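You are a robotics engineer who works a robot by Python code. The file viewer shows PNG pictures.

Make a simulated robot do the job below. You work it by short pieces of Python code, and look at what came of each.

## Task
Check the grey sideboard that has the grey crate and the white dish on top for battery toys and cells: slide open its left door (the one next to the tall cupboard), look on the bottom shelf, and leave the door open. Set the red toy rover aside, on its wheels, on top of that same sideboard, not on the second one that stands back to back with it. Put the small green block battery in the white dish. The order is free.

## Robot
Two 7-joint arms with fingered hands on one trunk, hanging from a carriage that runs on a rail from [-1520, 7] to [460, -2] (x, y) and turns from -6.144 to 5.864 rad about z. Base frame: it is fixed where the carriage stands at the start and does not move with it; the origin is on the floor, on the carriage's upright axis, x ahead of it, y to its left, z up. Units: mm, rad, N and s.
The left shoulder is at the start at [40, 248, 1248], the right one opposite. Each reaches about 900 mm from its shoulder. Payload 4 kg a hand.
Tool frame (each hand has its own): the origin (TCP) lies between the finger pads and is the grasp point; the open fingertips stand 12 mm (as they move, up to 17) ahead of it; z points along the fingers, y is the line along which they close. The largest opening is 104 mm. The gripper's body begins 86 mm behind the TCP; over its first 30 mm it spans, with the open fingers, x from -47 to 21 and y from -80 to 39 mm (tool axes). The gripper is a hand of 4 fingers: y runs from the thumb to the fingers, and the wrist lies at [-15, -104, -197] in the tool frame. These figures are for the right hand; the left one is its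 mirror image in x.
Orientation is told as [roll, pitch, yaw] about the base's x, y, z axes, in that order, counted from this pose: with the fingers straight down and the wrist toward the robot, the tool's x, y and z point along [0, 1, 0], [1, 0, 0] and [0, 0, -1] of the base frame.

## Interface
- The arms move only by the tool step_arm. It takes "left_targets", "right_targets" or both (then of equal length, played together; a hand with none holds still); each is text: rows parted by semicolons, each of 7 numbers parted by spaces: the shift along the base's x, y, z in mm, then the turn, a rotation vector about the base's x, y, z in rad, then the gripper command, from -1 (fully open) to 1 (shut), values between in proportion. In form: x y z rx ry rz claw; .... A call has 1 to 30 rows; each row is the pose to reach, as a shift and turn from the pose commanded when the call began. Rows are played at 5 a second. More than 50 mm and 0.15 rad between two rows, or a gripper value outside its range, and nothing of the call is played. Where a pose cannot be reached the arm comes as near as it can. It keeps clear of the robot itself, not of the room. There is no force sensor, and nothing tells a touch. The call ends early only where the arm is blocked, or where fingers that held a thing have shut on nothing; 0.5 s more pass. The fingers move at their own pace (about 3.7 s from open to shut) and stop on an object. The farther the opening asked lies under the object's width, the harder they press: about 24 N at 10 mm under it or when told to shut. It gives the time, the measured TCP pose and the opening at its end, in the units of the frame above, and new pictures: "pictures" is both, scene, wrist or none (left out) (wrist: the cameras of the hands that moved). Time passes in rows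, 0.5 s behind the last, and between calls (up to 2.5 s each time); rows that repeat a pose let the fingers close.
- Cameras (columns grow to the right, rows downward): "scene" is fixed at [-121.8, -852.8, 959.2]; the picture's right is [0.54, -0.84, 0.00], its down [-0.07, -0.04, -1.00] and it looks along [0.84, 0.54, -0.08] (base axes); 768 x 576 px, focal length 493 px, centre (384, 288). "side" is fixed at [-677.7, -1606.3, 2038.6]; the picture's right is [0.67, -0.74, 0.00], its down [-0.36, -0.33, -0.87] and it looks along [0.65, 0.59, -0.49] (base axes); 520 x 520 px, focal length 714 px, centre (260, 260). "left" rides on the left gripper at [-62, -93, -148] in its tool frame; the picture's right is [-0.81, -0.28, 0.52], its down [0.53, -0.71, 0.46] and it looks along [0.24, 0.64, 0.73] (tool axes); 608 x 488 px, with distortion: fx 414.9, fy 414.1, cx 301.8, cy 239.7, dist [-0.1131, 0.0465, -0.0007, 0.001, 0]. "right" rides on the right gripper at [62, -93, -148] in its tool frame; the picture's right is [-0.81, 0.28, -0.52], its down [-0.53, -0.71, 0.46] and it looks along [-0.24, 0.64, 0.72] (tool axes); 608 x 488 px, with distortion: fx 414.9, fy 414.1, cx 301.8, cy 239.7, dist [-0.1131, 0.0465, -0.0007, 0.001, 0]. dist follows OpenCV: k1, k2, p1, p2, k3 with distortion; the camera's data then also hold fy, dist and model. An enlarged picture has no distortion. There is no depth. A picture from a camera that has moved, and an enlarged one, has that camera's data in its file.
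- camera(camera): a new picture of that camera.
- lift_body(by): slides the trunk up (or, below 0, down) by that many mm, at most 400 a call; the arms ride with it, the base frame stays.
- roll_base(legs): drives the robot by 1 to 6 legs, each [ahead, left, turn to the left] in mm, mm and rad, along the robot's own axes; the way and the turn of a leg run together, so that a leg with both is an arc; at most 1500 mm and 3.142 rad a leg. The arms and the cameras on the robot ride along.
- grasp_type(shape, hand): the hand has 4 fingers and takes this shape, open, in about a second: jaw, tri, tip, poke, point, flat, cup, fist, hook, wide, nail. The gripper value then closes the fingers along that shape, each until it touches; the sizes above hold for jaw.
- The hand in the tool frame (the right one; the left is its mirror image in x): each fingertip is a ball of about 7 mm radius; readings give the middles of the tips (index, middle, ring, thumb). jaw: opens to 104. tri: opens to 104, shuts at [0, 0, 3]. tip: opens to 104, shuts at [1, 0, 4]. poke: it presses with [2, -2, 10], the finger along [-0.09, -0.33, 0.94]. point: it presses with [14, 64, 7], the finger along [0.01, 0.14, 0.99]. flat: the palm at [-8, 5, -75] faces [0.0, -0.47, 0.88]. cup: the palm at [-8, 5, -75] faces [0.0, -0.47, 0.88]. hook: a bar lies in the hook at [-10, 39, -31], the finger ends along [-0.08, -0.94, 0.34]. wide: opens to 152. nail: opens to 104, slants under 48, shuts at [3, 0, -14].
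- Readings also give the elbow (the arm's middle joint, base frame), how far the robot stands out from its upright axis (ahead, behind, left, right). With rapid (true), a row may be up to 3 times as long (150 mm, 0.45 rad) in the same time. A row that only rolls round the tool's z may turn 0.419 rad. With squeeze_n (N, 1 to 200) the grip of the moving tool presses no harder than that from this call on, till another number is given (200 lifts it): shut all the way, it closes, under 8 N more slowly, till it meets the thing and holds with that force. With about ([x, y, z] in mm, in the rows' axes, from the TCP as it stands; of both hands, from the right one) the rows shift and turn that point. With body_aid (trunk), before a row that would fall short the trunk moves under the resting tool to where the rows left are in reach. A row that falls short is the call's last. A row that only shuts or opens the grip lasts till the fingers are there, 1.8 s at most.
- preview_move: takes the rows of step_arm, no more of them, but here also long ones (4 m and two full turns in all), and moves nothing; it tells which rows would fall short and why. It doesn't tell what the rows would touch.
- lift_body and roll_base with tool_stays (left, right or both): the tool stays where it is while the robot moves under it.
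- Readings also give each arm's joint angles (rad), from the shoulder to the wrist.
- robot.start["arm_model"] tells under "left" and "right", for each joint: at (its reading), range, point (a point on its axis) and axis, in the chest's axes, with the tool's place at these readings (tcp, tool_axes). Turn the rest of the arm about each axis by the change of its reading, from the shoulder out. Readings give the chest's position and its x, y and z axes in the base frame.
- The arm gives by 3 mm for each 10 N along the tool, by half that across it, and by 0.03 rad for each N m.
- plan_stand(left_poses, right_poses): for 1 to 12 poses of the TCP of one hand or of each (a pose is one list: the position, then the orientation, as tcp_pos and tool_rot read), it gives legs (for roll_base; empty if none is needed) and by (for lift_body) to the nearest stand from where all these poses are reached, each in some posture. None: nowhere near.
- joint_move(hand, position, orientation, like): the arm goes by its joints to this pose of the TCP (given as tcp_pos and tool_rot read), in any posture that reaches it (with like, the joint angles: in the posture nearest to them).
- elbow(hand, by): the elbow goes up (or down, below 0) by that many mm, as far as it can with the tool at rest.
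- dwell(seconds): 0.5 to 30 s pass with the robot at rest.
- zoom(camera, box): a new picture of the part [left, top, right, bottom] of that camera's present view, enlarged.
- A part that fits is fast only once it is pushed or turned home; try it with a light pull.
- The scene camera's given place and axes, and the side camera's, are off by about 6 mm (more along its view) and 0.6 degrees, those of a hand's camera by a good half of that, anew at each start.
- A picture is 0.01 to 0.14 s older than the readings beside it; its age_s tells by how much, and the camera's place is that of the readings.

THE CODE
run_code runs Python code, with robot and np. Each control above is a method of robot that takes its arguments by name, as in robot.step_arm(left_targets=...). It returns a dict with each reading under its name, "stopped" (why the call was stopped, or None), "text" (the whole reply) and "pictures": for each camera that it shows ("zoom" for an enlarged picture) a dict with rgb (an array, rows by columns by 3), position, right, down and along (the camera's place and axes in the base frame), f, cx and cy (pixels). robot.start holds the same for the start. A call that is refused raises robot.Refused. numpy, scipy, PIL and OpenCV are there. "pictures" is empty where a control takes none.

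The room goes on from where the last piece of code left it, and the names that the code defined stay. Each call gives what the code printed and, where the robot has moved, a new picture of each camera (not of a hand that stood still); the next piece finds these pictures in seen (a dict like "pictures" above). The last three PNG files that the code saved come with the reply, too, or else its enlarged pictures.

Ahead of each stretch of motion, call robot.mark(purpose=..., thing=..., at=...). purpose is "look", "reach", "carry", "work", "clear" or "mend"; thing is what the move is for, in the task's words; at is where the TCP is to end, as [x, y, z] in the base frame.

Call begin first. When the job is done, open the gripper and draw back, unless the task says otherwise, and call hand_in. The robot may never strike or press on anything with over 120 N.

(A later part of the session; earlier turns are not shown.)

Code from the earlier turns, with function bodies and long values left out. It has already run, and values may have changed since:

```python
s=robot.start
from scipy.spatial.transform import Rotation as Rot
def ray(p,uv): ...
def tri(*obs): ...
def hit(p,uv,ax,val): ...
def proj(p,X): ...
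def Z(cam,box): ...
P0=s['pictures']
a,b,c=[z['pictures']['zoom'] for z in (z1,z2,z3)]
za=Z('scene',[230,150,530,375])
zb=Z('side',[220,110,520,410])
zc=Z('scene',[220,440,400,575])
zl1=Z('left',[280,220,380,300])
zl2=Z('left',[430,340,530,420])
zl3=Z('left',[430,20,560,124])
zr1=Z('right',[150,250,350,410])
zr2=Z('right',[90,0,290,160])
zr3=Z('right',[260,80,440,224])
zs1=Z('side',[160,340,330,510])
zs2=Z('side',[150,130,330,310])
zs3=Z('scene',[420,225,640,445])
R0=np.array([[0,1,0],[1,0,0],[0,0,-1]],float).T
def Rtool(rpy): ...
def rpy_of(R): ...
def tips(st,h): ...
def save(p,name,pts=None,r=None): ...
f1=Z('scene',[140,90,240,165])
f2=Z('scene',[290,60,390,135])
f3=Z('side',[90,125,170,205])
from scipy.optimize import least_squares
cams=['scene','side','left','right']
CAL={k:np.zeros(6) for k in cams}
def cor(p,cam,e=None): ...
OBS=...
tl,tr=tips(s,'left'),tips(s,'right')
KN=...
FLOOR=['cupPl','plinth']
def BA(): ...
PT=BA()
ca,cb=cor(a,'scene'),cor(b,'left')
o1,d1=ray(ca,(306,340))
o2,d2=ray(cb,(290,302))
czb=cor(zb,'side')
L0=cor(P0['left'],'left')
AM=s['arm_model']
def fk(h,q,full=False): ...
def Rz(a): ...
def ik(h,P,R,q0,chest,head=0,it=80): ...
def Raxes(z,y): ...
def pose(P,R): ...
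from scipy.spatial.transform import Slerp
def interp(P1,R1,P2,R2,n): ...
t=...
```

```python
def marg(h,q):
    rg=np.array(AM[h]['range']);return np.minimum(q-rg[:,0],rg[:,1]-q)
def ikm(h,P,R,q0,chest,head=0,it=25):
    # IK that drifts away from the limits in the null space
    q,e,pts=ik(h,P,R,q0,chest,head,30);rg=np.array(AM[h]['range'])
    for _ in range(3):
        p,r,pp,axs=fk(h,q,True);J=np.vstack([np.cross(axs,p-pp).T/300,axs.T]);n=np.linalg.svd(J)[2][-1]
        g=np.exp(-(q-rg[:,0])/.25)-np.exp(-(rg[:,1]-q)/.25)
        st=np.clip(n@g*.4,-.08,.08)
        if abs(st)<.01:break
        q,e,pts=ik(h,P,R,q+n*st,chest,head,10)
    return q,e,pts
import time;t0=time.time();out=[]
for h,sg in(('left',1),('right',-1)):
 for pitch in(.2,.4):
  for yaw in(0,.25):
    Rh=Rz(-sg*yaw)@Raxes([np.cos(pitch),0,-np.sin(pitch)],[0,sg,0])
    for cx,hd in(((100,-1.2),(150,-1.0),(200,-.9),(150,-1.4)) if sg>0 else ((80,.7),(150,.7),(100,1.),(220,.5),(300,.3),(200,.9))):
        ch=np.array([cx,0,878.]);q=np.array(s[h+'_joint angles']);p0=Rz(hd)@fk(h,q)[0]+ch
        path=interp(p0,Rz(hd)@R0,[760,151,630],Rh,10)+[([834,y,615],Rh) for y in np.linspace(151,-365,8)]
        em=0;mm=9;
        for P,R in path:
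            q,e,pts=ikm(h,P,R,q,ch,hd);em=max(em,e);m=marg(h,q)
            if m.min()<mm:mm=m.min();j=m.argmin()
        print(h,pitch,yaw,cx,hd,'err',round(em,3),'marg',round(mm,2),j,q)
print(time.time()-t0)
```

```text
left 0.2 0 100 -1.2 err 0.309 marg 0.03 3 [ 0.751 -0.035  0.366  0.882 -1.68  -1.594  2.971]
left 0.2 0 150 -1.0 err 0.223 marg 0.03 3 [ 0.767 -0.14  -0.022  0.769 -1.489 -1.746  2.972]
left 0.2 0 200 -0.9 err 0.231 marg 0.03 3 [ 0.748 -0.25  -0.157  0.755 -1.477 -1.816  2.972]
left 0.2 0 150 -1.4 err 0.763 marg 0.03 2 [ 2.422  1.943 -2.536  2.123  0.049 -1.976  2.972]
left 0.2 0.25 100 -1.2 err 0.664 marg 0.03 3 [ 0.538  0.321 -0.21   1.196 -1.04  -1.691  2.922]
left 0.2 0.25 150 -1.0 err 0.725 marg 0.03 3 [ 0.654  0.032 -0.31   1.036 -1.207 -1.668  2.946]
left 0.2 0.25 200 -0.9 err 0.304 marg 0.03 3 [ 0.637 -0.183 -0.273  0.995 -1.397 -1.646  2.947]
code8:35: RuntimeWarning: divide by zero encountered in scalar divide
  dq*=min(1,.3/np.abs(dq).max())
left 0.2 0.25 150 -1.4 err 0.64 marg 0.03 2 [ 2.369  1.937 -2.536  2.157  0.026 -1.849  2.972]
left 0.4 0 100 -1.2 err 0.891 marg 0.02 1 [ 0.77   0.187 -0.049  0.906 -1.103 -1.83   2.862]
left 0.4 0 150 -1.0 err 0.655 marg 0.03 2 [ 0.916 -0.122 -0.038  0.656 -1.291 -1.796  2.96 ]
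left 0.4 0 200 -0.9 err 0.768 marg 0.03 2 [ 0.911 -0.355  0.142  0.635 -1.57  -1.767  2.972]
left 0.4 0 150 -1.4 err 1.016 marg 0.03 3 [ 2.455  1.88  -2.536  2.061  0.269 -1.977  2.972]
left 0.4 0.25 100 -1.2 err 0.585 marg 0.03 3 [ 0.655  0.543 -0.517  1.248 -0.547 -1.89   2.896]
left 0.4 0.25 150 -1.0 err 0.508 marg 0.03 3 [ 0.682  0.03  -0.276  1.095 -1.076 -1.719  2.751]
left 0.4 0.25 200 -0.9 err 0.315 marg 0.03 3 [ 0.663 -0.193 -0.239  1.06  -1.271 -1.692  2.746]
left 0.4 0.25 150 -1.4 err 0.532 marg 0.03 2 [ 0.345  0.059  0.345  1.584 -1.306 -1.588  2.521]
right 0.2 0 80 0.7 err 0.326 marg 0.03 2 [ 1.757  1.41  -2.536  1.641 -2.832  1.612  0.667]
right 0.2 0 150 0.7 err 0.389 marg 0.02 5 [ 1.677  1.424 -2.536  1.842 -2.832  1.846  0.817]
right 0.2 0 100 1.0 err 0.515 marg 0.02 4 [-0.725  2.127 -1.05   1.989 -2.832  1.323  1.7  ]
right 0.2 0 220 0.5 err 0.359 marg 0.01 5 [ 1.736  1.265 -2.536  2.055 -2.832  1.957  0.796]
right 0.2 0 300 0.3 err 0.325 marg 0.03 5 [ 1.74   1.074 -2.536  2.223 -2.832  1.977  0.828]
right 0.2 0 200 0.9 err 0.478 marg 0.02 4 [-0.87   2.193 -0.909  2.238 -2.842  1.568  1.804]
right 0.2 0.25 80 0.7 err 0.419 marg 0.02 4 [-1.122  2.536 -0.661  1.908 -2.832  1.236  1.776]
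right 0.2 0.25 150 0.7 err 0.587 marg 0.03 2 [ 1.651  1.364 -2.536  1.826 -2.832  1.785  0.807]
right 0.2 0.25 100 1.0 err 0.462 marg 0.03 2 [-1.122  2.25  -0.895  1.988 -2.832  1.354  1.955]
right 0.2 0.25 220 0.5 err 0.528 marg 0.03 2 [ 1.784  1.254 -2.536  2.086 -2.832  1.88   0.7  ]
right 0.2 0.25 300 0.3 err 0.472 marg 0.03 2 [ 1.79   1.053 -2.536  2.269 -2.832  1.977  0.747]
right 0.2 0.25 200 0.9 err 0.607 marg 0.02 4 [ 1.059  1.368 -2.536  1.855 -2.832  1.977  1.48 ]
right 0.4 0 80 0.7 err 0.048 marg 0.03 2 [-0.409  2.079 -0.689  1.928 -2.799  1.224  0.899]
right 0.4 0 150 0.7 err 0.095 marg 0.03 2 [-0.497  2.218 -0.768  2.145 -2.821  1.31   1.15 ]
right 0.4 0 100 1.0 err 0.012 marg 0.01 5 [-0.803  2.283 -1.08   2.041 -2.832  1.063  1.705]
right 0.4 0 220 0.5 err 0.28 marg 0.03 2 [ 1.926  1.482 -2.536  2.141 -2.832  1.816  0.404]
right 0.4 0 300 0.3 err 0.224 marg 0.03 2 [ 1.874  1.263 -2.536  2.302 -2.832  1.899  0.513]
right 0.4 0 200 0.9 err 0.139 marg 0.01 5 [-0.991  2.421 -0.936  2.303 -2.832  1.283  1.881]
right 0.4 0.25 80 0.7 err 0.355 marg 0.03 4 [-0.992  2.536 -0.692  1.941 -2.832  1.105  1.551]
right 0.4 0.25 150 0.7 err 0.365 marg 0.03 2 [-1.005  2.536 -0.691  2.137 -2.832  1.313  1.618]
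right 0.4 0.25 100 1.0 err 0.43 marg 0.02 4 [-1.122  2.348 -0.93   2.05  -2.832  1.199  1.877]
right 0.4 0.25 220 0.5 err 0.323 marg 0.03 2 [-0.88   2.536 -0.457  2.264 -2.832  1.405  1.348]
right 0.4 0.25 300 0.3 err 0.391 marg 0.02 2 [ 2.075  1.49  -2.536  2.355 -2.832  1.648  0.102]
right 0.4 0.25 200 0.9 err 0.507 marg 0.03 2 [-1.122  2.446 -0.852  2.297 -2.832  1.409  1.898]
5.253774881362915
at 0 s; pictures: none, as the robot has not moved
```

```python
def RH(pitch,yaw,roll=0): return Rz(yaw)@Raxes([np.cos(pitch),0,-np.sin(pitch)],[0,1,0])@Rz(roll)
out=[]
for pitch in(.3,.4,.5):
  for y0,y1 in((0,0),(-.1,-.1),(0,-.2),(-.2,-.2)):
    q=np.array(s['left_joint angles']);ch=np.array([0,0,878.]);e0=0
    for P,R in interp([607,162,819],R0,[775,151,640],RH(pitch,y0),20): q,e,pts=ikm('left',P,R,q,ch);e0=max(e0,e)
    for cx,hd in((80,-1.2),(120,-1.0),(150,-1.0),(150,-.85),(200,-.75),(200,-.9),(250,-.65)):
        q2=q.copy();em=e0;M=marg('left',q2)
        for t in np.linspace(0,1,15):
            q2,e,pts=ikm('left',[775,151,640],RH(pitch,y0),q2,np.array([cx*t,0,878]),hd*t);em=max(em,e);M=np.minimum(M,marg('left',q2))
        for t in np.linspace(0,1,12):
            q2,e,pts=ikm('left',[834,151-516*t,615],RH(pitch,y0+(y1-y0)*t),q2,np.array([cx,0,878]),hd);em=max(em,e);M=np.minimum(M,marg('left',q2))
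        out.append((round(M.min()-em,3),pitch,y0,y1,cx,hd,M.round(2),q2.round(2)))
for o in sorted(out,key=lambda o:-o[0])[:20]: print(*o)
```

```text
0.173 0.3 0 -0.2 80 -1.2 [0.62 0.34 1.6  0.17 1.5  0.51 0.21] [ 0.62  0.08  0.19  1.11 -1.36 -1.5   2.77]
0.151 0.4 0 0 80 -1.2 [0.64 0.37 1.58 0.15 1.38 0.37 0.16] [ 0.84  0.04  0.33  0.82 -1.48 -1.64  2.84]
0.151 0.4 0 -0.2 80 -1.2 [0.64 0.37 1.58 0.15 1.57 0.46 0.27] [ 0.64  0.08  0.2   1.13 -1.29 -1.54  2.67]
0.149 0.3 -0.1 -0.1 80 -1.2 [0.56 0.31 1.57 0.15 1.43 0.44 0.15] [ 0.71  0.06  0.23  0.96 -1.44 -1.57  2.85]
0.139 0.5 0 0 80 -1.2 [0.68 0.4  1.56 0.14 1.41 0.35 0.26] [ 0.87  0.03  0.38  0.84 -1.45 -1.65  2.75]
0.139 0.5 0 -0.2 80 -1.2 [0.68 0.4  1.56 0.14 1.61 0.35 0.31] [ 0.67  0.08  0.23  1.13 -1.25 -1.57  2.57]
0.135 0.3 -0.2 -0.2 80 -1.2 [0.5  0.28 1.54 0.14 1.46 0.53 0.23] [ 0.63  0.06  0.23  1.11 -1.4  -1.48  2.77]
0.125 0.3 0 -0.2 120 -1.0 [0.64 0.32 1.77 0.13 1.5  0.44 0.13] [ 0.74 -0.08 -0.04  0.9  -1.37 -1.57  2.87]
0.125 0.4 -0.1 -0.1 80 -1.2 [0.57 0.35 1.56 0.13 1.48 0.42 0.26] [ 0.73  0.05  0.26  0.99 -1.39 -1.58  2.75]
0.112 0.5 -0.1 -0.1 80 -1.2 [0.59 0.39 1.54 0.11 1.52 0.39 0.35] [ 0.76  0.05  0.29  1.   -1.35 -1.61  2.65]
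0.11 0.4 -0.2 -0.2 80 -1.2 [0.5  0.33 1.53 0.11 1.57 0.47 0.33] [ 0.64  0.09  0.19  1.13 -1.29 -1.54  2.67]
0.1 0.4 0 -0.2 120 -1.0 [0.67 0.32 1.68 0.1  1.57 0.4  0.23] [ 0.76 -0.08 -0.03  0.93 -1.29 -1.59  2.77]
0.096 0.5 -0.2 -0.2 80 -1.2 [0.51 0.37 1.51 0.1  1.62 0.44 0.4 ] [ 0.67  0.08  0.22  1.13 -1.24 -1.57  2.57]
0.094 0.4 0 -0.2 150 -0.85 [0.73 0.19 1.68 0.1  1.58 0.36 0.12] [ 0.87 -0.21 -0.19  0.71 -1.24 -1.63  2.88]
0.085 0.5 0 -0.2 120 -1.0 [0.73 0.32 1.59 0.09 1.62 0.35 0.31] [ 0.79 -0.09  0.    0.94 -1.24 -1.62  2.67]
0.079 0.5 0 -0.2 150 -0.85 [0.79 0.19 1.59 0.08 1.63 0.33 0.22] [ 0.89 -0.21 -0.18  0.73 -1.17 -1.66  2.79]
0.07 0.5 0 0 120 -1.0 [0.73 0.29 1.59 0.09 1.52 0.27 0.07] [ 1.04 -0.11  0.12  0.49 -1.33 -1.72  2.93]
0.068 0.3 -0.2 -0.2 120 -1.0 [0.5  0.31 1.76 0.07 1.47 0.45 0.13] [ 0.74 -0.09 -0.01  0.91 -1.39 -1.56  2.87]
0.066 0.4 -0.1 -0.1 120 -1.0 [0.59 0.31 1.67 0.07 1.54 0.34 0.13] [ 0.87 -0.1   0.    0.74 -1.32 -1.66  2.88]
0.057 0.3 0 0 80 -1.2 [0.62 0.34 1.6  0.17 1.36 0.37 0.06] [ 0.82  0.05  0.29  0.79 -1.51 -1.63  2.94]
at 0 s; pictures: none, as the robot has not moved
```

```python
ST=dict(s)
def upd(r,show=True,h='left'):
    global ST
    ST={**ST,**{k:v for k,v in r.items() if k!='pictures'}}
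    if show:
        print('stopped:',r.get('stopped'),'| t',r.get('time'))
        for k in(h+'_tcp_pos',h+'_tool_rot',h+'_gripper_width',h+'_fingertips',h+'_joint angles',h+'_elbow','robot x, y, heading','chest position','trunk travel left (down, up)'): print('  ',k,r.get(k))
    return r
def cur(h='left'): return np.array(ST[h+'_tcp_pos'],float),Rtool(ST[h+'_tool_rot'])
def claw(w,full=104): return float(np.clip(1-2*w/full,-1,1))
G={'left':-1.,'right':-1.}
def plan(wps,h='left',v=42,w=.125,blend=0,ease=True,start=None):
    """wps: list of (P,R,claw). Returns absolute rows along a smooth path."""
    P0_,R0_=cur(h) if start is None else start
    W=[(P0_,R0_,G[h])]
    for P,R,g in wps: W.append((np.array(P,float),W[-1][1] if R is None else R,W[-1][2] if g is None else g))
    L=[max(np.linalg.norm(b[0]-a[0])/v,Rot.from_matrix(b[1]@a[1].T).magnitude()/w,1e-3) for a,b in zip(W,W[1:])]
    S=np.r_[0,np.cumsum(L)];sl=Slerp(S,Rot.from_matrix([x[1] for x in W]));PP=np.array([x[0] for x in W])
    ra=min(2.,S[-1]) if ease else 0;n=max(1,int(np.ceil(S[-1]+ra)))
    tt=np.linspace(0,n,n*50+1);vel=np.minimum(1,np.minimum(tt,n-tt)/ra) if ease else np.ones_like(tt)
    cs=np.r_[0,np.cumsum((vel[1:]+vel[:-1])/2)];ss=(cs/cs[-1]*S[-1])[50::50]
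    rows=[]
    for x in ss:
        bl=min(blend,x,S[-1]-x);xs=np.clip(x+np.linspace(-bl,bl,11),0,S[-1])
        rows.append((np.array([np.interp(xs,S,PP[:,i]).mean() for i in range(3)]),sl(xs).mean().as_matrix(),float(np.interp(x,S,[k[2] for k in W]))))
    return rows
def txt(rows,h='left',start=None):
    P0_,R0_=cur(h) if start is None else start
    return ';'.join(' '.join(['%.1f'%x for x in P-P0_]+['%.4f'%x for x in Rot.from_matrix(R@R0_.T).as_rotvec()]+['%.3f'%g]) for P,R,g in rows)
def prev(rows,h='left'):
    r=robot.preview_move(**{h+'_targets':txt(rows,h)});print(len(rows),'rows:',r['text']);return r
def go(rows,h='left',start=None,**kw):
    r=robot.step_arm(**{h+'_targets':txt(rows,h,start)},**kw);G[h]=rows[-1][2];return upd(r,h=h)
robot.mark(purpose='reach',thing='handle of the left door',at=[834,151,615])
r=upd(robot.lift_body(by=-370))
print(r['text'])
Rh=RH(.35,0)
rows=plan([([765,151,640],Rh,claw(38))])
prev(rows)
```

```text
stopped: None | t 5.0
   left_tcp_pos [607.5, 160.8, 818.9]
   left_tool_rot [-0.001, 0.0, 0.0]
   left_gripper_width 103.5
   left_fingertips [[-5.8, 57.8, 2.4], [11.8, 59.2, 3.7], [27.6, 59.3, 0.1], [-0.4, -59.3, 2.2]]
   left_joint angles [1.45, 0.672, -1.049, 1.723, 1.002, -1.637, 0.873]
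   left_elbow [308.7, 428.3, 862.6]
   robot x, y, heading [1.8, 1.2, 0.001]
   chest position [1.0, 0.2, 880.2]
   trunk travel left (down, up) [0.0, 763.0]
time: 5.0
left_tcp_pos: [607.5, 160.8, 818.9]
left_tool_rot: [-0.001, 0.0, 0.0]
left_gripper_width: 103.5
left_shape: jaw
left_fingertips: [[-5.8, 57.8, 2.4], [11.8, 59.2, 3.7], [27.6, 59.3, 0.1], [-0.4, -59.3, 2.2]]
left_joint angles: [1.45, 0.672, -1.049, 1.723, 1.002, -1.637, 0.873]
left_elbow: [308.7, 428.3, 862.6]
right_tcp_pos: [581.3, -287.8, 835.8]
right_tool_rot: [0.001, 0.0, 0.0]
right_gripper_width: 103.5
right_shape: jaw
right_fingertips: [[6.0, 58.0, 3.5], [-11.9, 58.6, 3.9], [-28.7, 59.5, 0.2], [0.1, -58.5, 2.2]]
right_joint angles: [1.461, 1.005, -1.018, 1.813, -1.963, 1.553, -2.44]
right_elbow: [236.5, -507.4, 876.1]
trunk travel left (down, up): [0.0, 763.0]
robot x, y, heading: [1.8, 1.2, 0.001]
stands out: [683.0, 94.0, 510.0, 588.0]
chest position: [1.0, 0.2, 880.2]
chest axes: [[1.0, 0.0, 0.0], [0.0, 1.0, 0.0], [0.0, 0.0, 1.0]]
18 rows: every row is in reach
left fingertips at the last pose, as now bent (base frame): [[770.0, 210.0, 644.0], [765.0, 211.0, 628.0], [755.0, 212.0, 613.0], [767.0, 93.0, 639.0]]
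at 5 s; pictures: scene, right, left, side
```

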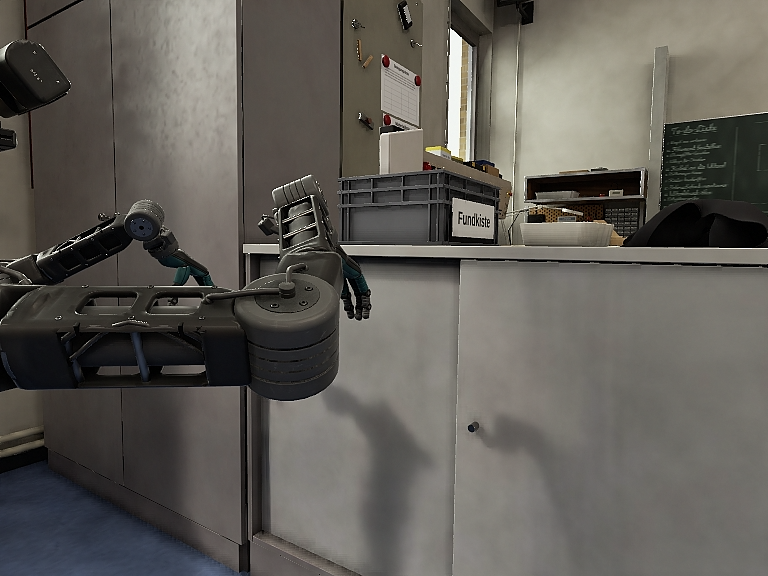

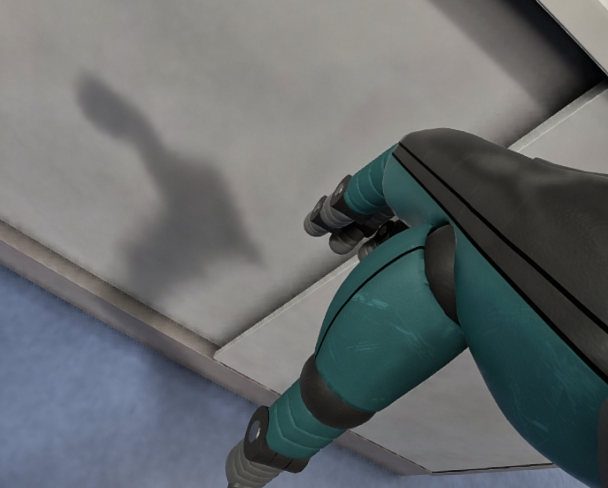

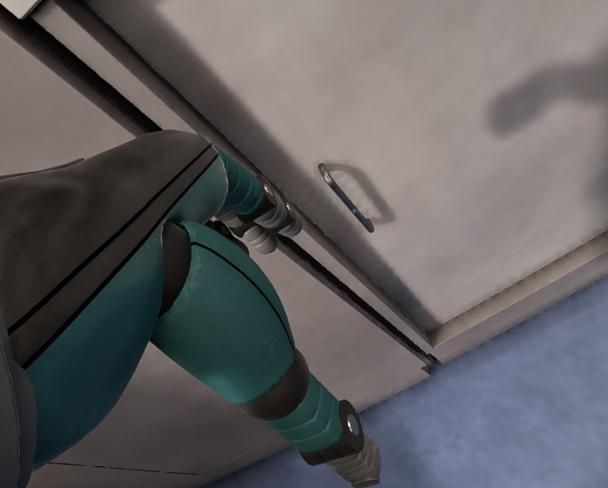

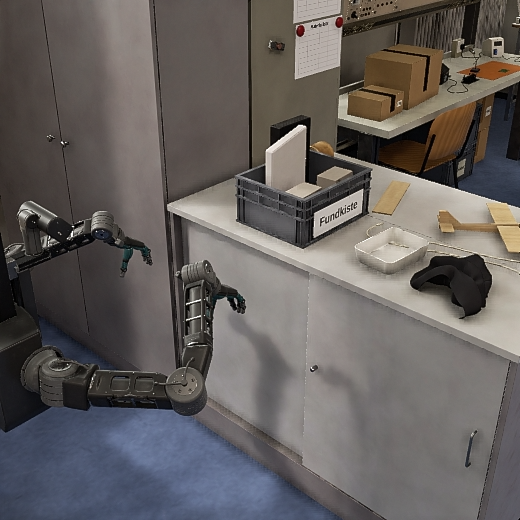

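```python
zh1=Z('left',[290,150,400,238]); top0=Z('side',[160,130,330,270])
r=go(rows)
zh2=Z('left',[200,130,440,322])
save(cor(zh1,'left'),'a.png',[PT['hTop'],PT['hBot'],[832,151,610]],4)
save(cor(zh2,'left'),'b.png',[PT['hTop'],PT['hBot'],[832,151,610]]+list(tips(ST,'left')),4)
save(top0,'c.png')
```

```text
stopped: None | t 9.0
   left_tcp_pos [764.2, 152.1, 639.3]
   left_tool_rot [-1.221, 0.002, 1.567]
   left_gripper_width 38.8
   left_fingertips [[-6.4, 26.3, 3.9], [11.3, 25.9, 4.2], [26.9, 27.2, 0.4], [0.0, -27.2, 3.2]]
   left_joint angles [0.955, 0.199, -1.093, 1.162, -0.398, -1.489, 2.875]
   left_elbow [309.9, 283.8, 705.3]
   robot x, y, heading [1.8, 1.2, 0.001]
   chest position [-0.2, -1.0, 879.5]
   trunk travel left (down, up) [0.0, 763.0]
at 9 s; pictures: scene, left, side, a.png, b.png, c.png
```

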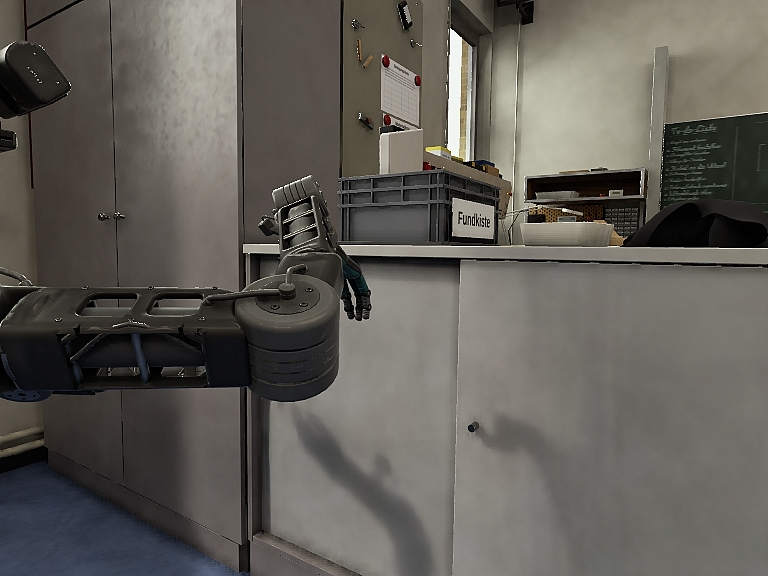

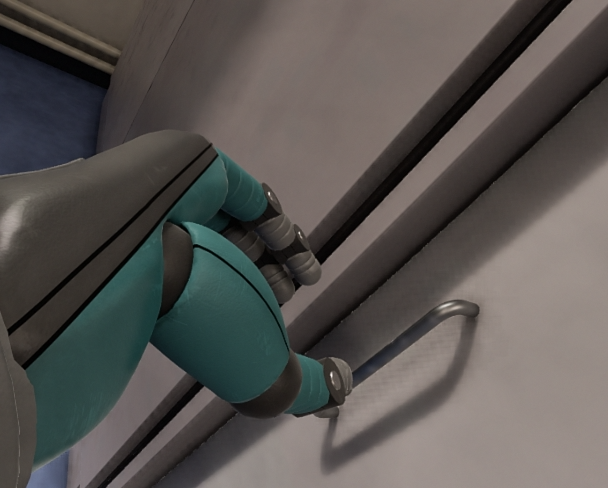

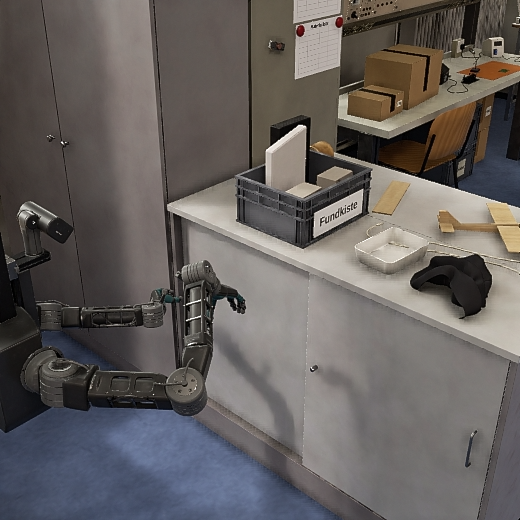

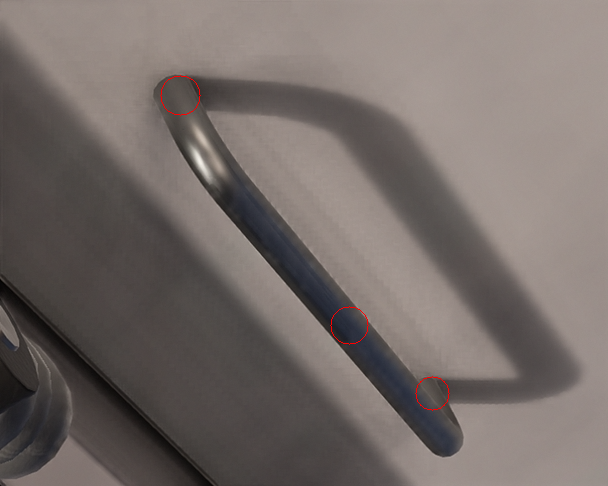

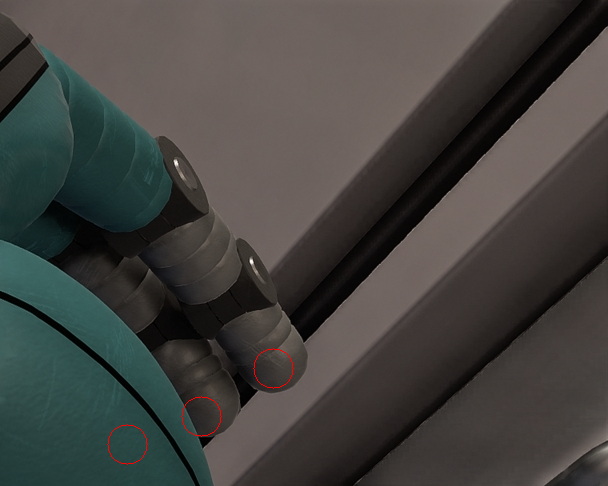

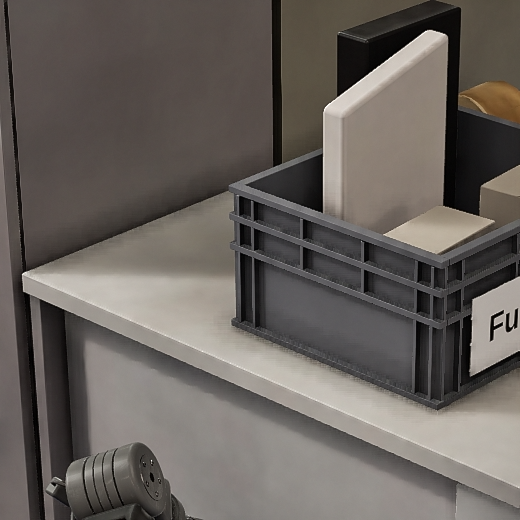

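```python
zh3=Z('left',[310,270,510,430])
save(cor(zh3,'left'),'b.png',[PT['hTop'],PT['hBot'],[832,151,610],[832,151,640]]+list(tips(ST,'left')),4)
q=np.array(ST['left_joint angles'])
for cx,hd in((0,-1.2),(0,-1.3),(0,-1.4),(50,-1.25),(80,-1.2)):
    q2=q.copy();em=0;M=marg('left',q2)
    for t in np.linspace(0,1,15):
        q2,e,pts=ikm('left',[765,151,640],Rh,q2,np.array([cx*t,0,879]),hd*t);em=max(em,e)
    M=marg('left',q2)
    for t in np.linspace(0,1,12):
        q2,e,pts=ikm('left',[834,151-516*t,615],RH(.35,-.15*t),q2,np.array([cx,0,879]),hd);em=max(em,e);M=np.minimum(M,marg('left',q2))
    print(cx,hd,round(em,3),M.round(2),q2.round(2))
```

```text
0 -1.2 0.001 [0.8  0.5  1.54 0.37 1.48 0.6  0.12] [ 0.89  0.2   0.27  0.66 -1.38 -1.41  2.89]
0 -1.3 0.001 [0.75 0.44 1.39 0.36 1.48 0.61 0.21] [ 0.75  0.24  0.4   0.88 -1.38 -1.4   2.79]
0 -1.4 0.001 [0.72 0.38 1.24 0.36 1.48 0.63 0.28] [ 0.65  0.27  0.54  1.03 -1.38 -1.38  2.72]
50 -1.25 0.001 [0.66 0.36 1.5  0.21 1.49 0.52 0.25] [ 0.69  0.13  0.3   1.02 -1.37 -1.49  2.76]
80 -1.2 0.001 [0.6  0.33 1.6  0.14 1.5  0.46 0.24] [ 0.67  0.07  0.21  1.05 -1.36 -1.55  2.76]
at 9 s; pictures: b.png
```

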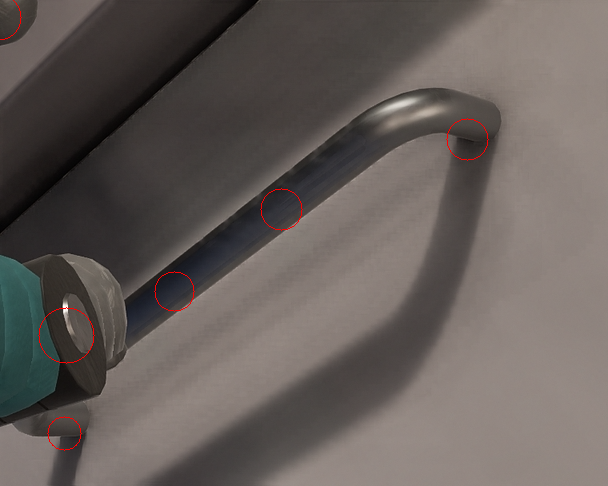

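```python
OBS['hTop']+=[('left',zh1,(177,93)),('left',zh3,(482,123))]
OBS['hBot']+=[('left',zh1,(433,394)),('left',zh3,(72,420))]
PT=BA()
r=upd(robot.roll_base(legs=[[0,0,-1.35]],tool_stays='left'))
print(r['text'])
```

```text
scene [-0.738 -2.66   3.364] [ 0.188 -0.431 -0.666]
side [-0.335  0.181 -1.418] [ 0.087 -0.367  0.079]
left [-2.867 -0.664  3.313] [ 0.077 -0.43   0.046]
right [ 1.583 -0.002  2.893] [-0.118  0.17   0.015]
hTop [856.  153.  669.7] [0.5, 0.6, 0.2, 0.5]
hBot [854.7 152.5 549. ] [0.2, 0.1, 0.5, 0.4, 0.4]
topTL [816.  229.3 970. ] [1.1, 0.8, 1.1]
topBL [817.2 229.8 945.8] [0.2, 0.2, 0.4]
doorBL [855.9 206.3 130.9] [1.0, 0.6, 1.5]
plateFL [822.  207.  128.9] [0.5, 0.3, 0.3]
crateFLb [880.6 -53.2 972.4] [0.1, 0.9, 1.7, 1.0]
crateFRt [ 880.4 -353.1 1139.7] [0.9, 1.9, 1.2]
lock [ 797.6 -467.6  599.9] [0.0, 0.1, 0.1]
rdoorBL [ 822.5 -423.7  133.6] [0.3, 0.3]
crateFLt [ 880.6  -53.3 1140. ] [1.2, 1.2]
cupPl [814.4 260.4   0.6] [1.1, 0.2, 1.3]
plinth [824.9 222.9   0.1] [0.2, 0.2]
10.012482041666313
stopped: None | t 13.8
   left_tcp_pos [765.5, 152.2, 639.9]
   left_tool_rot [-1.222, 0.005, 1.571]
   left_gripper_width 39.4
   left_fingertips [[-6.4, 26.3, 3.9], [11.3, 25.9, 4.2], [26.9, 27.2, 0.4], [0.0, -27.2, 3.2]]
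   left_joint angles [0.522, 0.986, -0.752, 1.784, -0.223, -1.777, 3.016]
   left_elbow [395.9, 355.3, 718.6]
   robot x, y, heading [-2.8, 0.0, -0.542]
   chest position [1.0, 0.3, 878.3]
   trunk travel left (down, up) [1.0, 764.0]
time: 13.8
left_tcp_pos: [765.5, 152.2, 639.9]
left_tool_rot: [-1.222, 0.005, 1.571]
left_gripper_width: 39.4
left_shape: jaw
left_fingertips: [[-6.4, 26.3, 3.9], [11.3, 25.9, 4.2], [26.9, 27.2, 0.4], [0.0, -27.2, 3.2]]
left_joint angles: [0.522, 0.986, -0.752, 1.784, -0.223, -1.777, 3.016]
left_elbow: [395.9, 355.3, 718.6]
right_tcp_pos: [347.4, -548.5, 834.5]
right_tool_rot: [0.001, 0.0, -0.545]
right_gripper_width: 103.5
right_shape: jaw
right_fingertips: [[6.0, 58.0, 3.5], [-11.9, 58.6, 3.9], [-28.7, 59.5, 0.2], [0.1, -58.5, 2.2]]
right_joint angles: [1.466, 1.004, -1.016, 1.81, -1.962, 1.557, -2.442]
right_elbow: [-60.1, -556.1, 875.8]
trunk travel left (down, up): [1.0, 764.0]
robot x, y, heading: [-2.8, 0.0, -0.542]
stands out: [657.0, 94.0, 589.0, 588.0]
chest position: [1.0, 0.3, 878.3]
chest axes: [[0.8554, -0.5179, 0.0001], [0.5179, 0.8554, -0.0001], [0.0, 0.0002, 1.0]]
cut short: leg 1
at 14 s; pictures: scene, right, side
```

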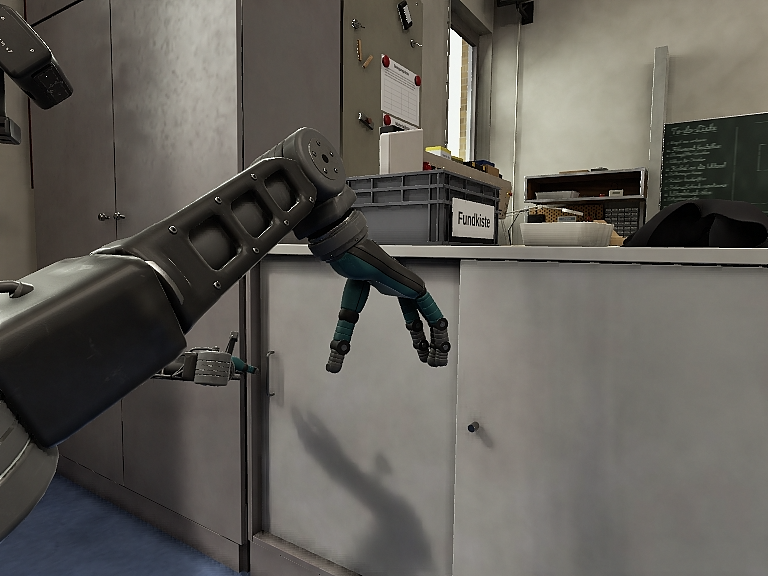

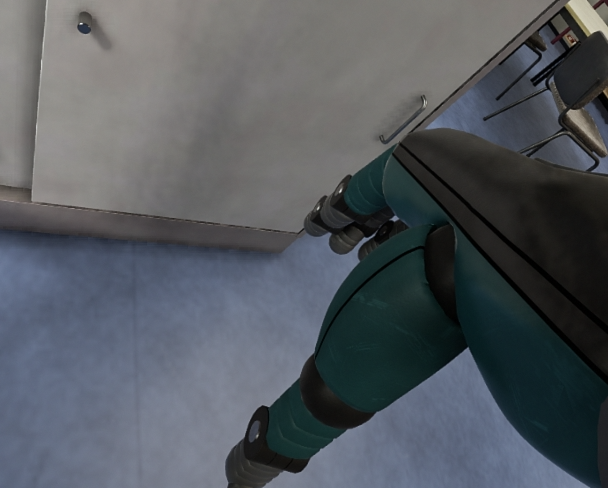

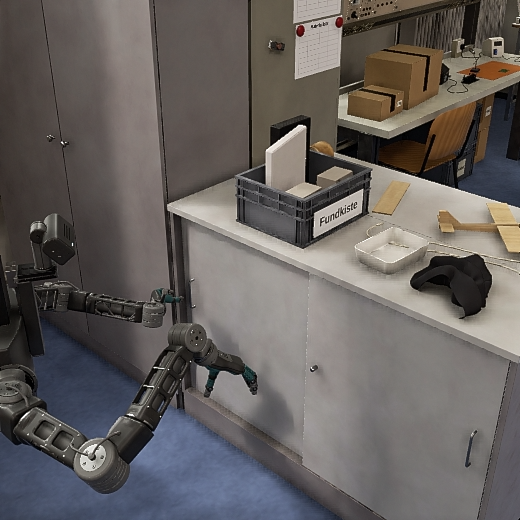

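```python
def sweep(h,P,R,q0,ch,hd,n=14,st=.12):
    keep=AM[h]['range'];AM[h]['range']=[[-9,9]]*7;res=[]
    try:
        q0,e,pts=ik(h,P,R,q0,ch,hd)
        res.append((q0,pts))
        p,r,pp,axs=fk(h,q0,True);n0=np.linalg.svd(np.vstack([np.cross(axs,p-pp).T/300,axs.T]))[2][-1]
        for sg in(1,-1):
            q=q0.copy();pn=sg*n0
            for i in range(n):
                p,r,pp,axs=fk(h,q,True);nn=np.linalg.svd(np.vstack([np.cross(axs,p-pp).T/300,axs.T]))[2][-1]
                nn=nn*np.sign(nn@pn);pn=nn
                q,e,pts=ik(h,P,R,q+nn*st,ch,hd)
                res.append((q,pts)) if sg>0 else res.insert(0,(q,pts))
    finally: AM[h]['range']=keep
    return res
q=np.array(ST['left_joint angles'])
for hd in(-.54,-.8,-1.1,-1.35):
    print(hd)
    for qq,pts in sweep('left',[765,152,640],Rh,q,np.array([0,0,879.]),hd,5,.3): print('  ',qq.round(2),pts[3].round(),marg('left',qq).min().round(2))
```

```text
-0.54
   [ 0.21  0.28  0.03  1.77 -0.89 -1.4   2.44] [289. 222. 580.] 0.57
   [ 0.21  0.45 -0.1   1.77 -0.76 -1.52  2.55] [312. 264. 599.] 0.46
   [ 0.25  0.61 -0.24  1.78 -0.62 -1.62  2.66] [336. 299. 625.] 0.34
   [ 0.31  0.76 -0.4   1.78 -0.49 -1.69  2.78] [359. 324. 656.] 0.22
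   [ 0.4   0.88 -0.57  1.78 -0.35 -1.74  2.9 ] [380. 342. 688.] 0.1
   [ 0.53  0.98 -0.76  1.77 -0.23 -1.78  3.01] [397. 351. 718.] -0.01
   [ 0.68  1.04 -0.96  1.78 -0.13 -1.79  3.11] [411. 356. 746.] -0.11
   [ 0.84  1.09 -1.17  1.77 -0.03 -1.8   3.2 ] [422. 356. 771.] -0.19
   [ 1.01  1.11 -1.39  1.77  0.05 -1.8   3.27] [431. 354. 793.] -0.27
   [ 1.19  1.12 -1.6   1.77  0.13 -1.79  3.35] [440. 350. 815.] -0.35
   [ 1.36  1.11 -1.82  1.77  0.21 -1.78  3.42] [447. 344. 836.] -0.42
-0.8
   [ 1.11  1.53 -1.63  1.98  0.2  -1.8   3.5 ] [465. 340. 857.] -0.5
   [ 0.9   1.52 -1.41  1.98  0.19 -1.8   3.49] [464. 341. 855.] -0.49
   [ 0.69  1.52 -1.2   1.98  0.18 -1.8   3.48] [463. 343. 852.] -0.48
   [ 0.48  1.52 -0.98  1.98  0.17 -1.8   3.47] [462. 344. 849.] -0.47
   [ 0.28  1.51 -0.77  1.98  0.16 -1.81  3.45] [460. 345. 844.] -0.45
   [ 0.07  1.49 -0.55  1.98  0.14 -1.81  3.43] [457. 348. 838.] -0.43
   [-0.12  1.44 -0.33  1.98  0.09 -1.81  3.39] [452. 351. 825.] -0.38
   [-0.25  1.35 -0.15  1.98  0.01 -1.82  3.3 ] [440. 356. 800.] -0.29
   [-0.29  1.21 -0.03  1.98 -0.12 -1.81  3.16] [421. 358. 760.] -0.16
   [-0.28  1.04  0.07  1.98 -0.28 -1.78  3.  ] [397. 352. 715.] 0.0
   [-0.25  0.86  0.14  1.98 -0.43 -1.72  2.84] [370. 334. 671.] 0.16
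-1.1
   [ 1.1   1.98 -1.82  2.12  0.25 -1.7   3.69] [474. 300. 918.] -0.68
   [ 0.87  1.96 -1.65  2.12  0.31 -1.67  3.77] [483. 285. 938.] -0.76
   [ 0.65  1.96 -1.48  2.12  0.37 -1.65  3.84] [492. 268. 957.] -0.84
   [ 0.42  1.98 -1.32  2.12  0.43 -1.62  3.92] [500. 248. 974.] -0.92
   [ 0.19  2.01 -1.16  2.12  0.49 -1.58  4.  ] [508. 224. 992.] -1.0
   [-0.03  2.06 -1.01  2.12  0.55 -1.52  4.09] [ 514.  194. 1009.] -1.09
   [-0.24  2.14 -0.89  2.12  0.63 -1.45  4.2 ] [ 520.  157. 1025.] -1.2
   [-0.45  2.25 -0.8   2.12  0.7  -1.36  4.31] [ 523.  109. 1037.] -1.31
   [-0.63  2.37 -0.75  2.12  0.78 -1.25  4.44] [ 521.   55. 1042.] -1.44
   [-0.8   2.52 -0.73  2.12  0.84 -1.12  4.58] [ 513.   -4. 1037.] -1.57
   [-0.96  2.66 -0.75  2.12  0.89 -0.98  4.72] [ 498.  -62. 1020.] -1.71
-1.35
   [ 1.13  2.33 -2.03  2.16  0.21 -1.56  3.78] [458. 256. 954.] -0.78
   [ 0.91  2.26 -1.94  2.16  0.3  -1.53  3.92] [479. 223. 984.] -0.92
   [ 0.69  2.22 -1.83  2.16  0.37 -1.48  4.05] [ 496.  188. 1007.] -1.05
   [ 0.46  2.19 -1.71  2.16  0.44 -1.43  4.17] [ 509.  151. 1024.] -1.17
   [ 0.22  2.18 -1.58  2.16  0.5  -1.37  4.29] [ 520.  113. 1036.] -1.28
   [-0.01  2.19 -1.45  2.16  0.55 -1.31  4.4 ] [ 527.   72. 1042.] -1.4
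   [-0.24  2.21 -1.33  2.16  0.6  -1.24  4.51] [ 532.   29. 1043.] -1.51
   [-0.47  2.26 -1.21  2.16  0.64 -1.16  4.63] [ 534.  -16. 1038.] -1.63
   [-0.69  2.32 -1.12  2.16  0.67 -1.07  4.76] [ 531.  -64. 1026.] -1.76
   [-0.9   2.4  -1.05  2.16  0.7  -0.97  4.91] [ 524. -112. 1004.] -1.91
   [-1.1   2.5  -1.    2.16  0.7  -0.86  5.07] [ 511. -157.  974.] -2.07
at 14 s; pictures: none, as the robot has not moved
```

```python
for q0 in ([0.21,0.28,0.03,1.77,-0.89,-1.4,2.44],[0.21,0.45,-0.1,1.77,-0.76,-1.52,2.55]):
    q2=np.array(q0)
    for hd in np.linspace(-.54,-1.35,20): q2,e,pts=ik('left',[765,152,640],Rh,q2,np.array([0,0,879.]),hd)
    print('turned',q2.round(2),round(e,3),pts[3].round())
    for t in np.linspace(0,1,21):
        q2,e,pts=ik('left',[834,151-516*t,615],RH(.35,-.15*t),q2,np.array([0,0,879.]),hd)
        if round(t*20)%5==0: print('   ',q2.round(2),round(e,3),pts[3].round())
q2=np.array([0.955, 0.199, -1.093, 1.162, -0.398, -1.489, 2.875])
for hd in np.linspace(0,-.54,20): q2,e,pts=ik('left',[765,152,640],Rh,q2,np.array([0,0,879.]),hd)
print('check of last move',q2.round(2),pts[3].round())
```

```text
turned [-0.62  0.09  1.15  2.16 -0.55 -1.31  2.51] 0.0 [267. 199. 610.]
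    [-0.54  0.25  1.14  1.89 -0.56 -1.23  2.55] 0.0 [324. 183. 609.]
    [-0.35  0.34  0.89  1.87 -0.72 -1.41  2.57] 0.0 [360. 127. 593.]
    [-0.1   0.43  0.62  1.72 -0.84 -1.54  2.6 ] 0.0 [399.  52. 591.]
    [ 0.23  0.47  0.36  1.44 -0.94 -1.59  2.67] 0.0 [423. -41. 608.]
    [ 0.64  0.43  0.15  0.96 -1.04 -1.55  2.81] 0.0 [ 431. -149.  662.]
turned [-0.79  0.17  1.08  2.16 -0.48 -1.39  2.66] 0.0 [283. 241. 646.]
    [-0.71  0.33  1.07  1.89 -0.48 -1.31  2.7 ] 0.0 [338. 222. 642.]
    [-0.5   0.46  0.83  1.87 -0.59 -1.51  2.7 ] 0.0 [386. 166. 623.]
    [-0.21  0.59  0.53  1.72 -0.68 -1.66  2.72] 0.0 [432.  86. 617.]
    [ 0.18  0.62  0.22  1.44 -0.76 -1.7   2.76] 0.0 [456. -16. 627.]
    [ 0.63  0.52 -0.02  0.96 -0.86 -1.62  2.86] 0.0 [ 451. -136.  671.]
check of last move [ 0.48  0.94 -0.68  1.77 -0.28 -1.77  2.97] [390. 348. 707.]
at 14 s; pictures: none, as the robot has not moved
```

```python
r=upd(robot.elbow(hand='left',by=-130))
if ST['left_joint angles'][6]<2.7:
    r=upd(robot.roll_base(legs=[[0,0,-0.81]],tool_stays='left'));print(r['text'][-200:])
zh4=Z('left',[310,270,510,430])
save(cor(zh4,'left'),'b.png',[PT['hTop'],PT['hBot'],[833,153,610],[833,153,640]]+list(tips(ST,'left')),4)
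```

```text
stopped: None | t 15.6
   left_tcp_pos [764.7, 152.7, 640.0]
   left_tool_rot [-1.219, 0.004, 1.569]
   left_gripper_width 39.4
   left_fingertips [[-6.4, 26.3, 3.9], [11.3, 25.9, 4.2], [26.9, 27.2, 0.4], [0.0, -27.2, 3.2]]
   left_joint angles [0.202, 0.379, -0.037, 1.78, -0.812, -1.47, 2.494]
   left_elbow [301.9, 246.6, 586.6]
   robot x, y, heading [-2.8, 0.0, -0.542]
   chest position [0.6, 0.4, 878.4]
   trunk travel left (down, up) [1.0, 764.0]
stopped: None | t 22.8
   left_tcp_pos [764.7, 149.2, 637.4]
   left_tool_rot [-1.216, 0.005, 1.565]
   left_gripper_width 39.4
   left_fingertips [[-6.4, 26.3, 3.9], [11.3, 25.9, 4.2], [26.9, 27.2, 0.4], [0.0, -27.2, 3.2]]
   left_joint angles [-0.688, 0.11, 1.131, 2.159, -0.513, -1.339, 2.567]
   left_elbow [272.2, 213.0, 622.5]
   robot x, y, heading [2.5, 0.2, -1.358]
   chest position [0.4, -0.0, 878.2]
   trunk travel left (down, up) [0.0, 763.0]
 763.0]
robot x, y, heading: [2.5, 0.2, -1.358]
stands out: [657.0, 232.0, 802.0, 588.0]
chest position: [0.4, -0.0, 878.2]
chest axes: [[0.2119, -0.9773, 0.0], [0.9773, 0.2119, 0.0], [0.0, 0.0, 1.0]]
at 23 s; pictures: scene, right, side, b.png
```

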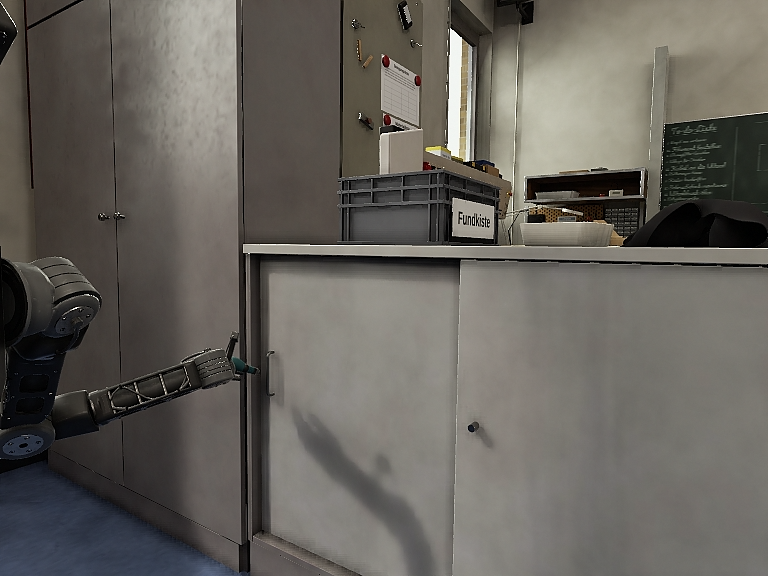

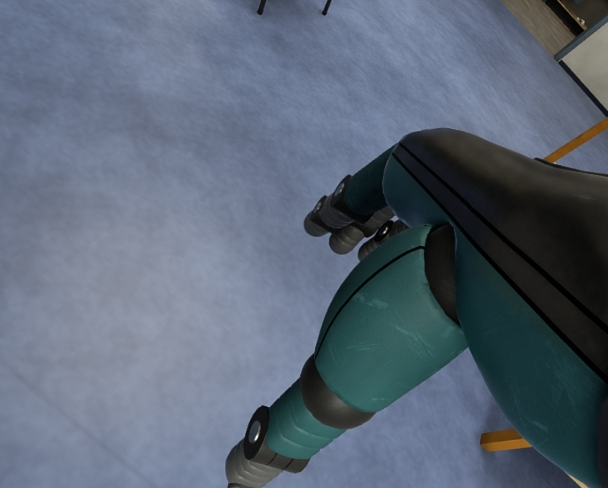

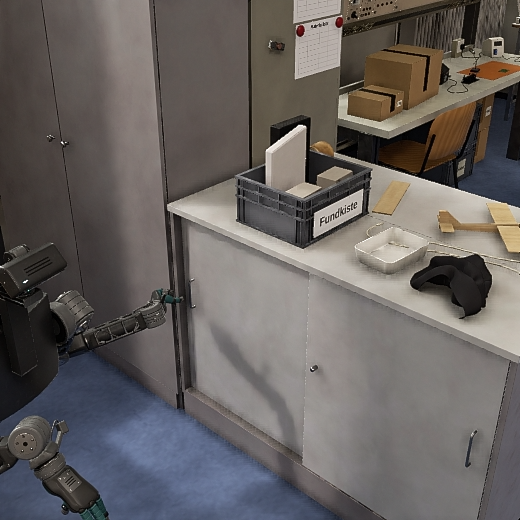

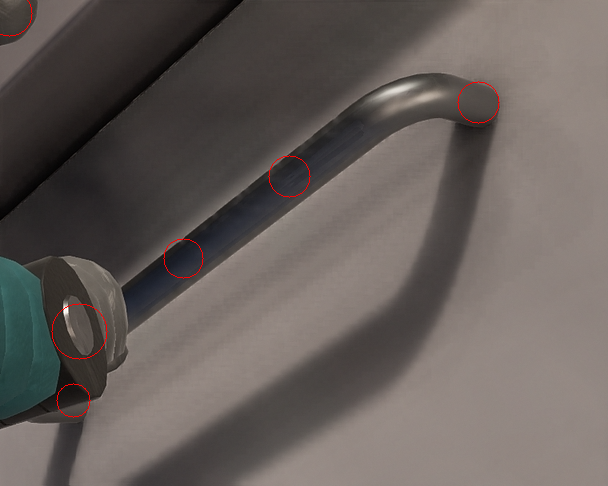

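```python
rows=plan([([836,152,615],Rh,None),([836,-360,615],RH(.35,-.12),None)])
pv=prev(rows)
if 'every row' in pv['text']:
    robot.mark(purpose='reach',thing='handle of the left door',at=[836,152,615])
    rows=plan([([836,151.5,615],Rh,None)],v=25)
    rows+= [(rows[-1][0],rows[-1][1],1.0)]
    r=go(rows)
    zh5=Z('left',[230,220,470,412]); zh6=Z('scene',[220,320,340,410])
```

```text
16 rows: every row is in reach
left fingertips at the last pose, as now bent (base frame): [[845.0, -334.0, 620.0], [839.0, -333.0, 604.0], [830.0, -331.0, 591.0], [836.0, -386.0, 615.0]]
stopped: None | t 26.3
   left_tcp_pos [837.3, 153.4, 614.8]
   left_tool_rot [-1.217, -0.003, 1.57]
   left_gripper_width 1.3
   left_fingertips [[-8.7, 3.6, 2.7], [10.0, 5.2, 4.0], [27.1, 2.1, 0.2], [-1.3, -10.3, 2.2]]
   left_joint angles [-0.614, 0.283, 1.127, 1.883, -0.518, -1.262, 2.604]
   left_elbow [329.4, 201.0, 624.2]
   robot x, y, heading [2.5, 0.2, -1.358]
   chest position [0.7, 0.4, 877.9]
   trunk travel left (down, up) [0.0, 763.0]
at 26 s; pictures: scene, left, side, 044_zoom.png, 045_zoom.png
```

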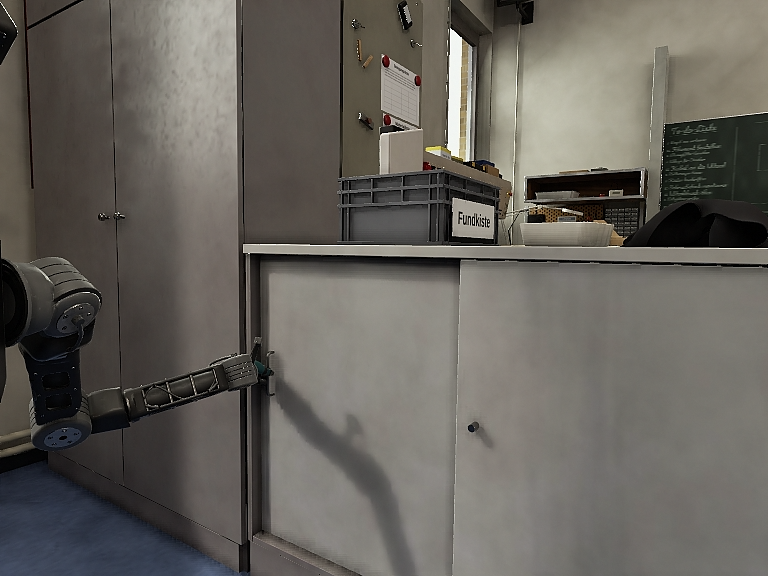

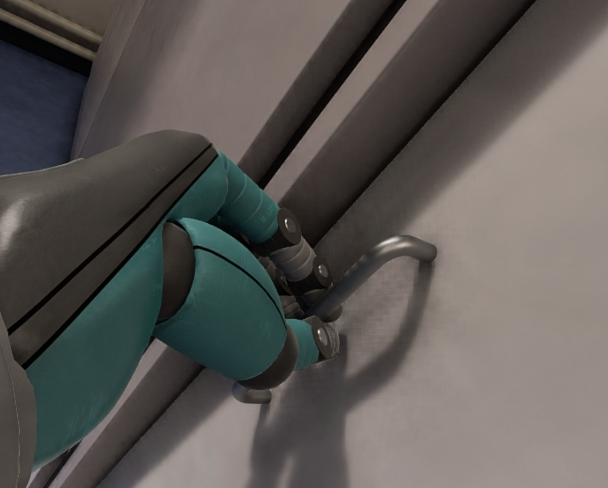

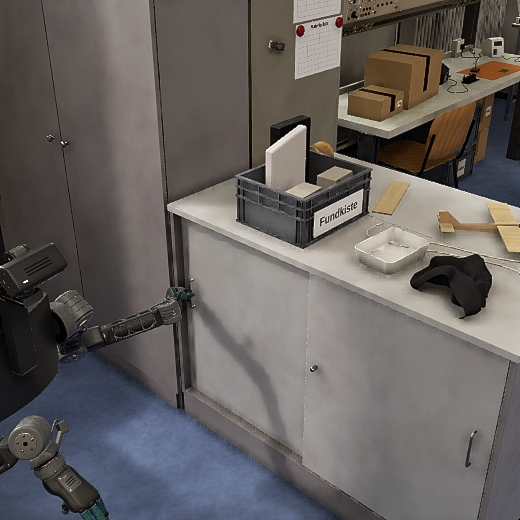

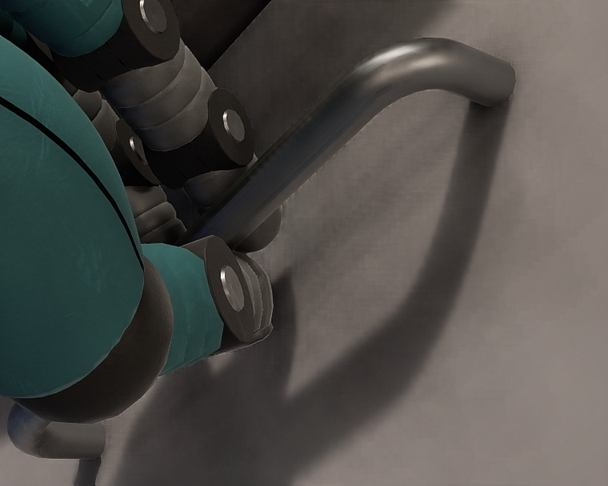

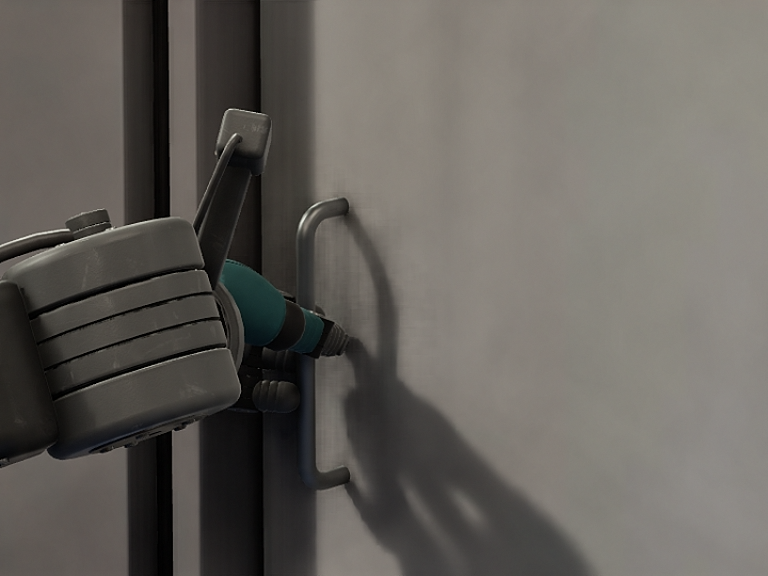

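```python
robot.mark(purpose='work',thing='left door of the sideboard',at=[834,-355,615])
P,R=cur()
rows=plan([(P+[-0.5,-120,0],R,1.0)],v=18)
r=go(rows)
zh6=Z('scene',[220,300,400,435])
```

```text
stopped: None | t 28.6
   left_tcp_pos [837.5, 35.6, 617.1]
   left_tool_rot [-1.221, -0.01, 1.573]
   left_gripper_width 0.7
   left_fingertips [[-7.1, 3.1, 3.1], [10.0, 5.2, 4.0], [28.4, 4.1, 0.2], [0.3, -9.0, 1.7]]
   left_joint angles [-0.408, 0.386, 0.895, 1.857, -0.681, -1.466, 2.615]
   left_elbow [368.1, 140.0, 599.3]
   robot x, y, heading [2.5, 0.2, -1.358]
   chest position [0.8, 1.0, 876.7]
   trunk travel left (down, up) [0.0, 763.0]
at 29 s; pictures: scene, left, side, 048_zoom.png
```

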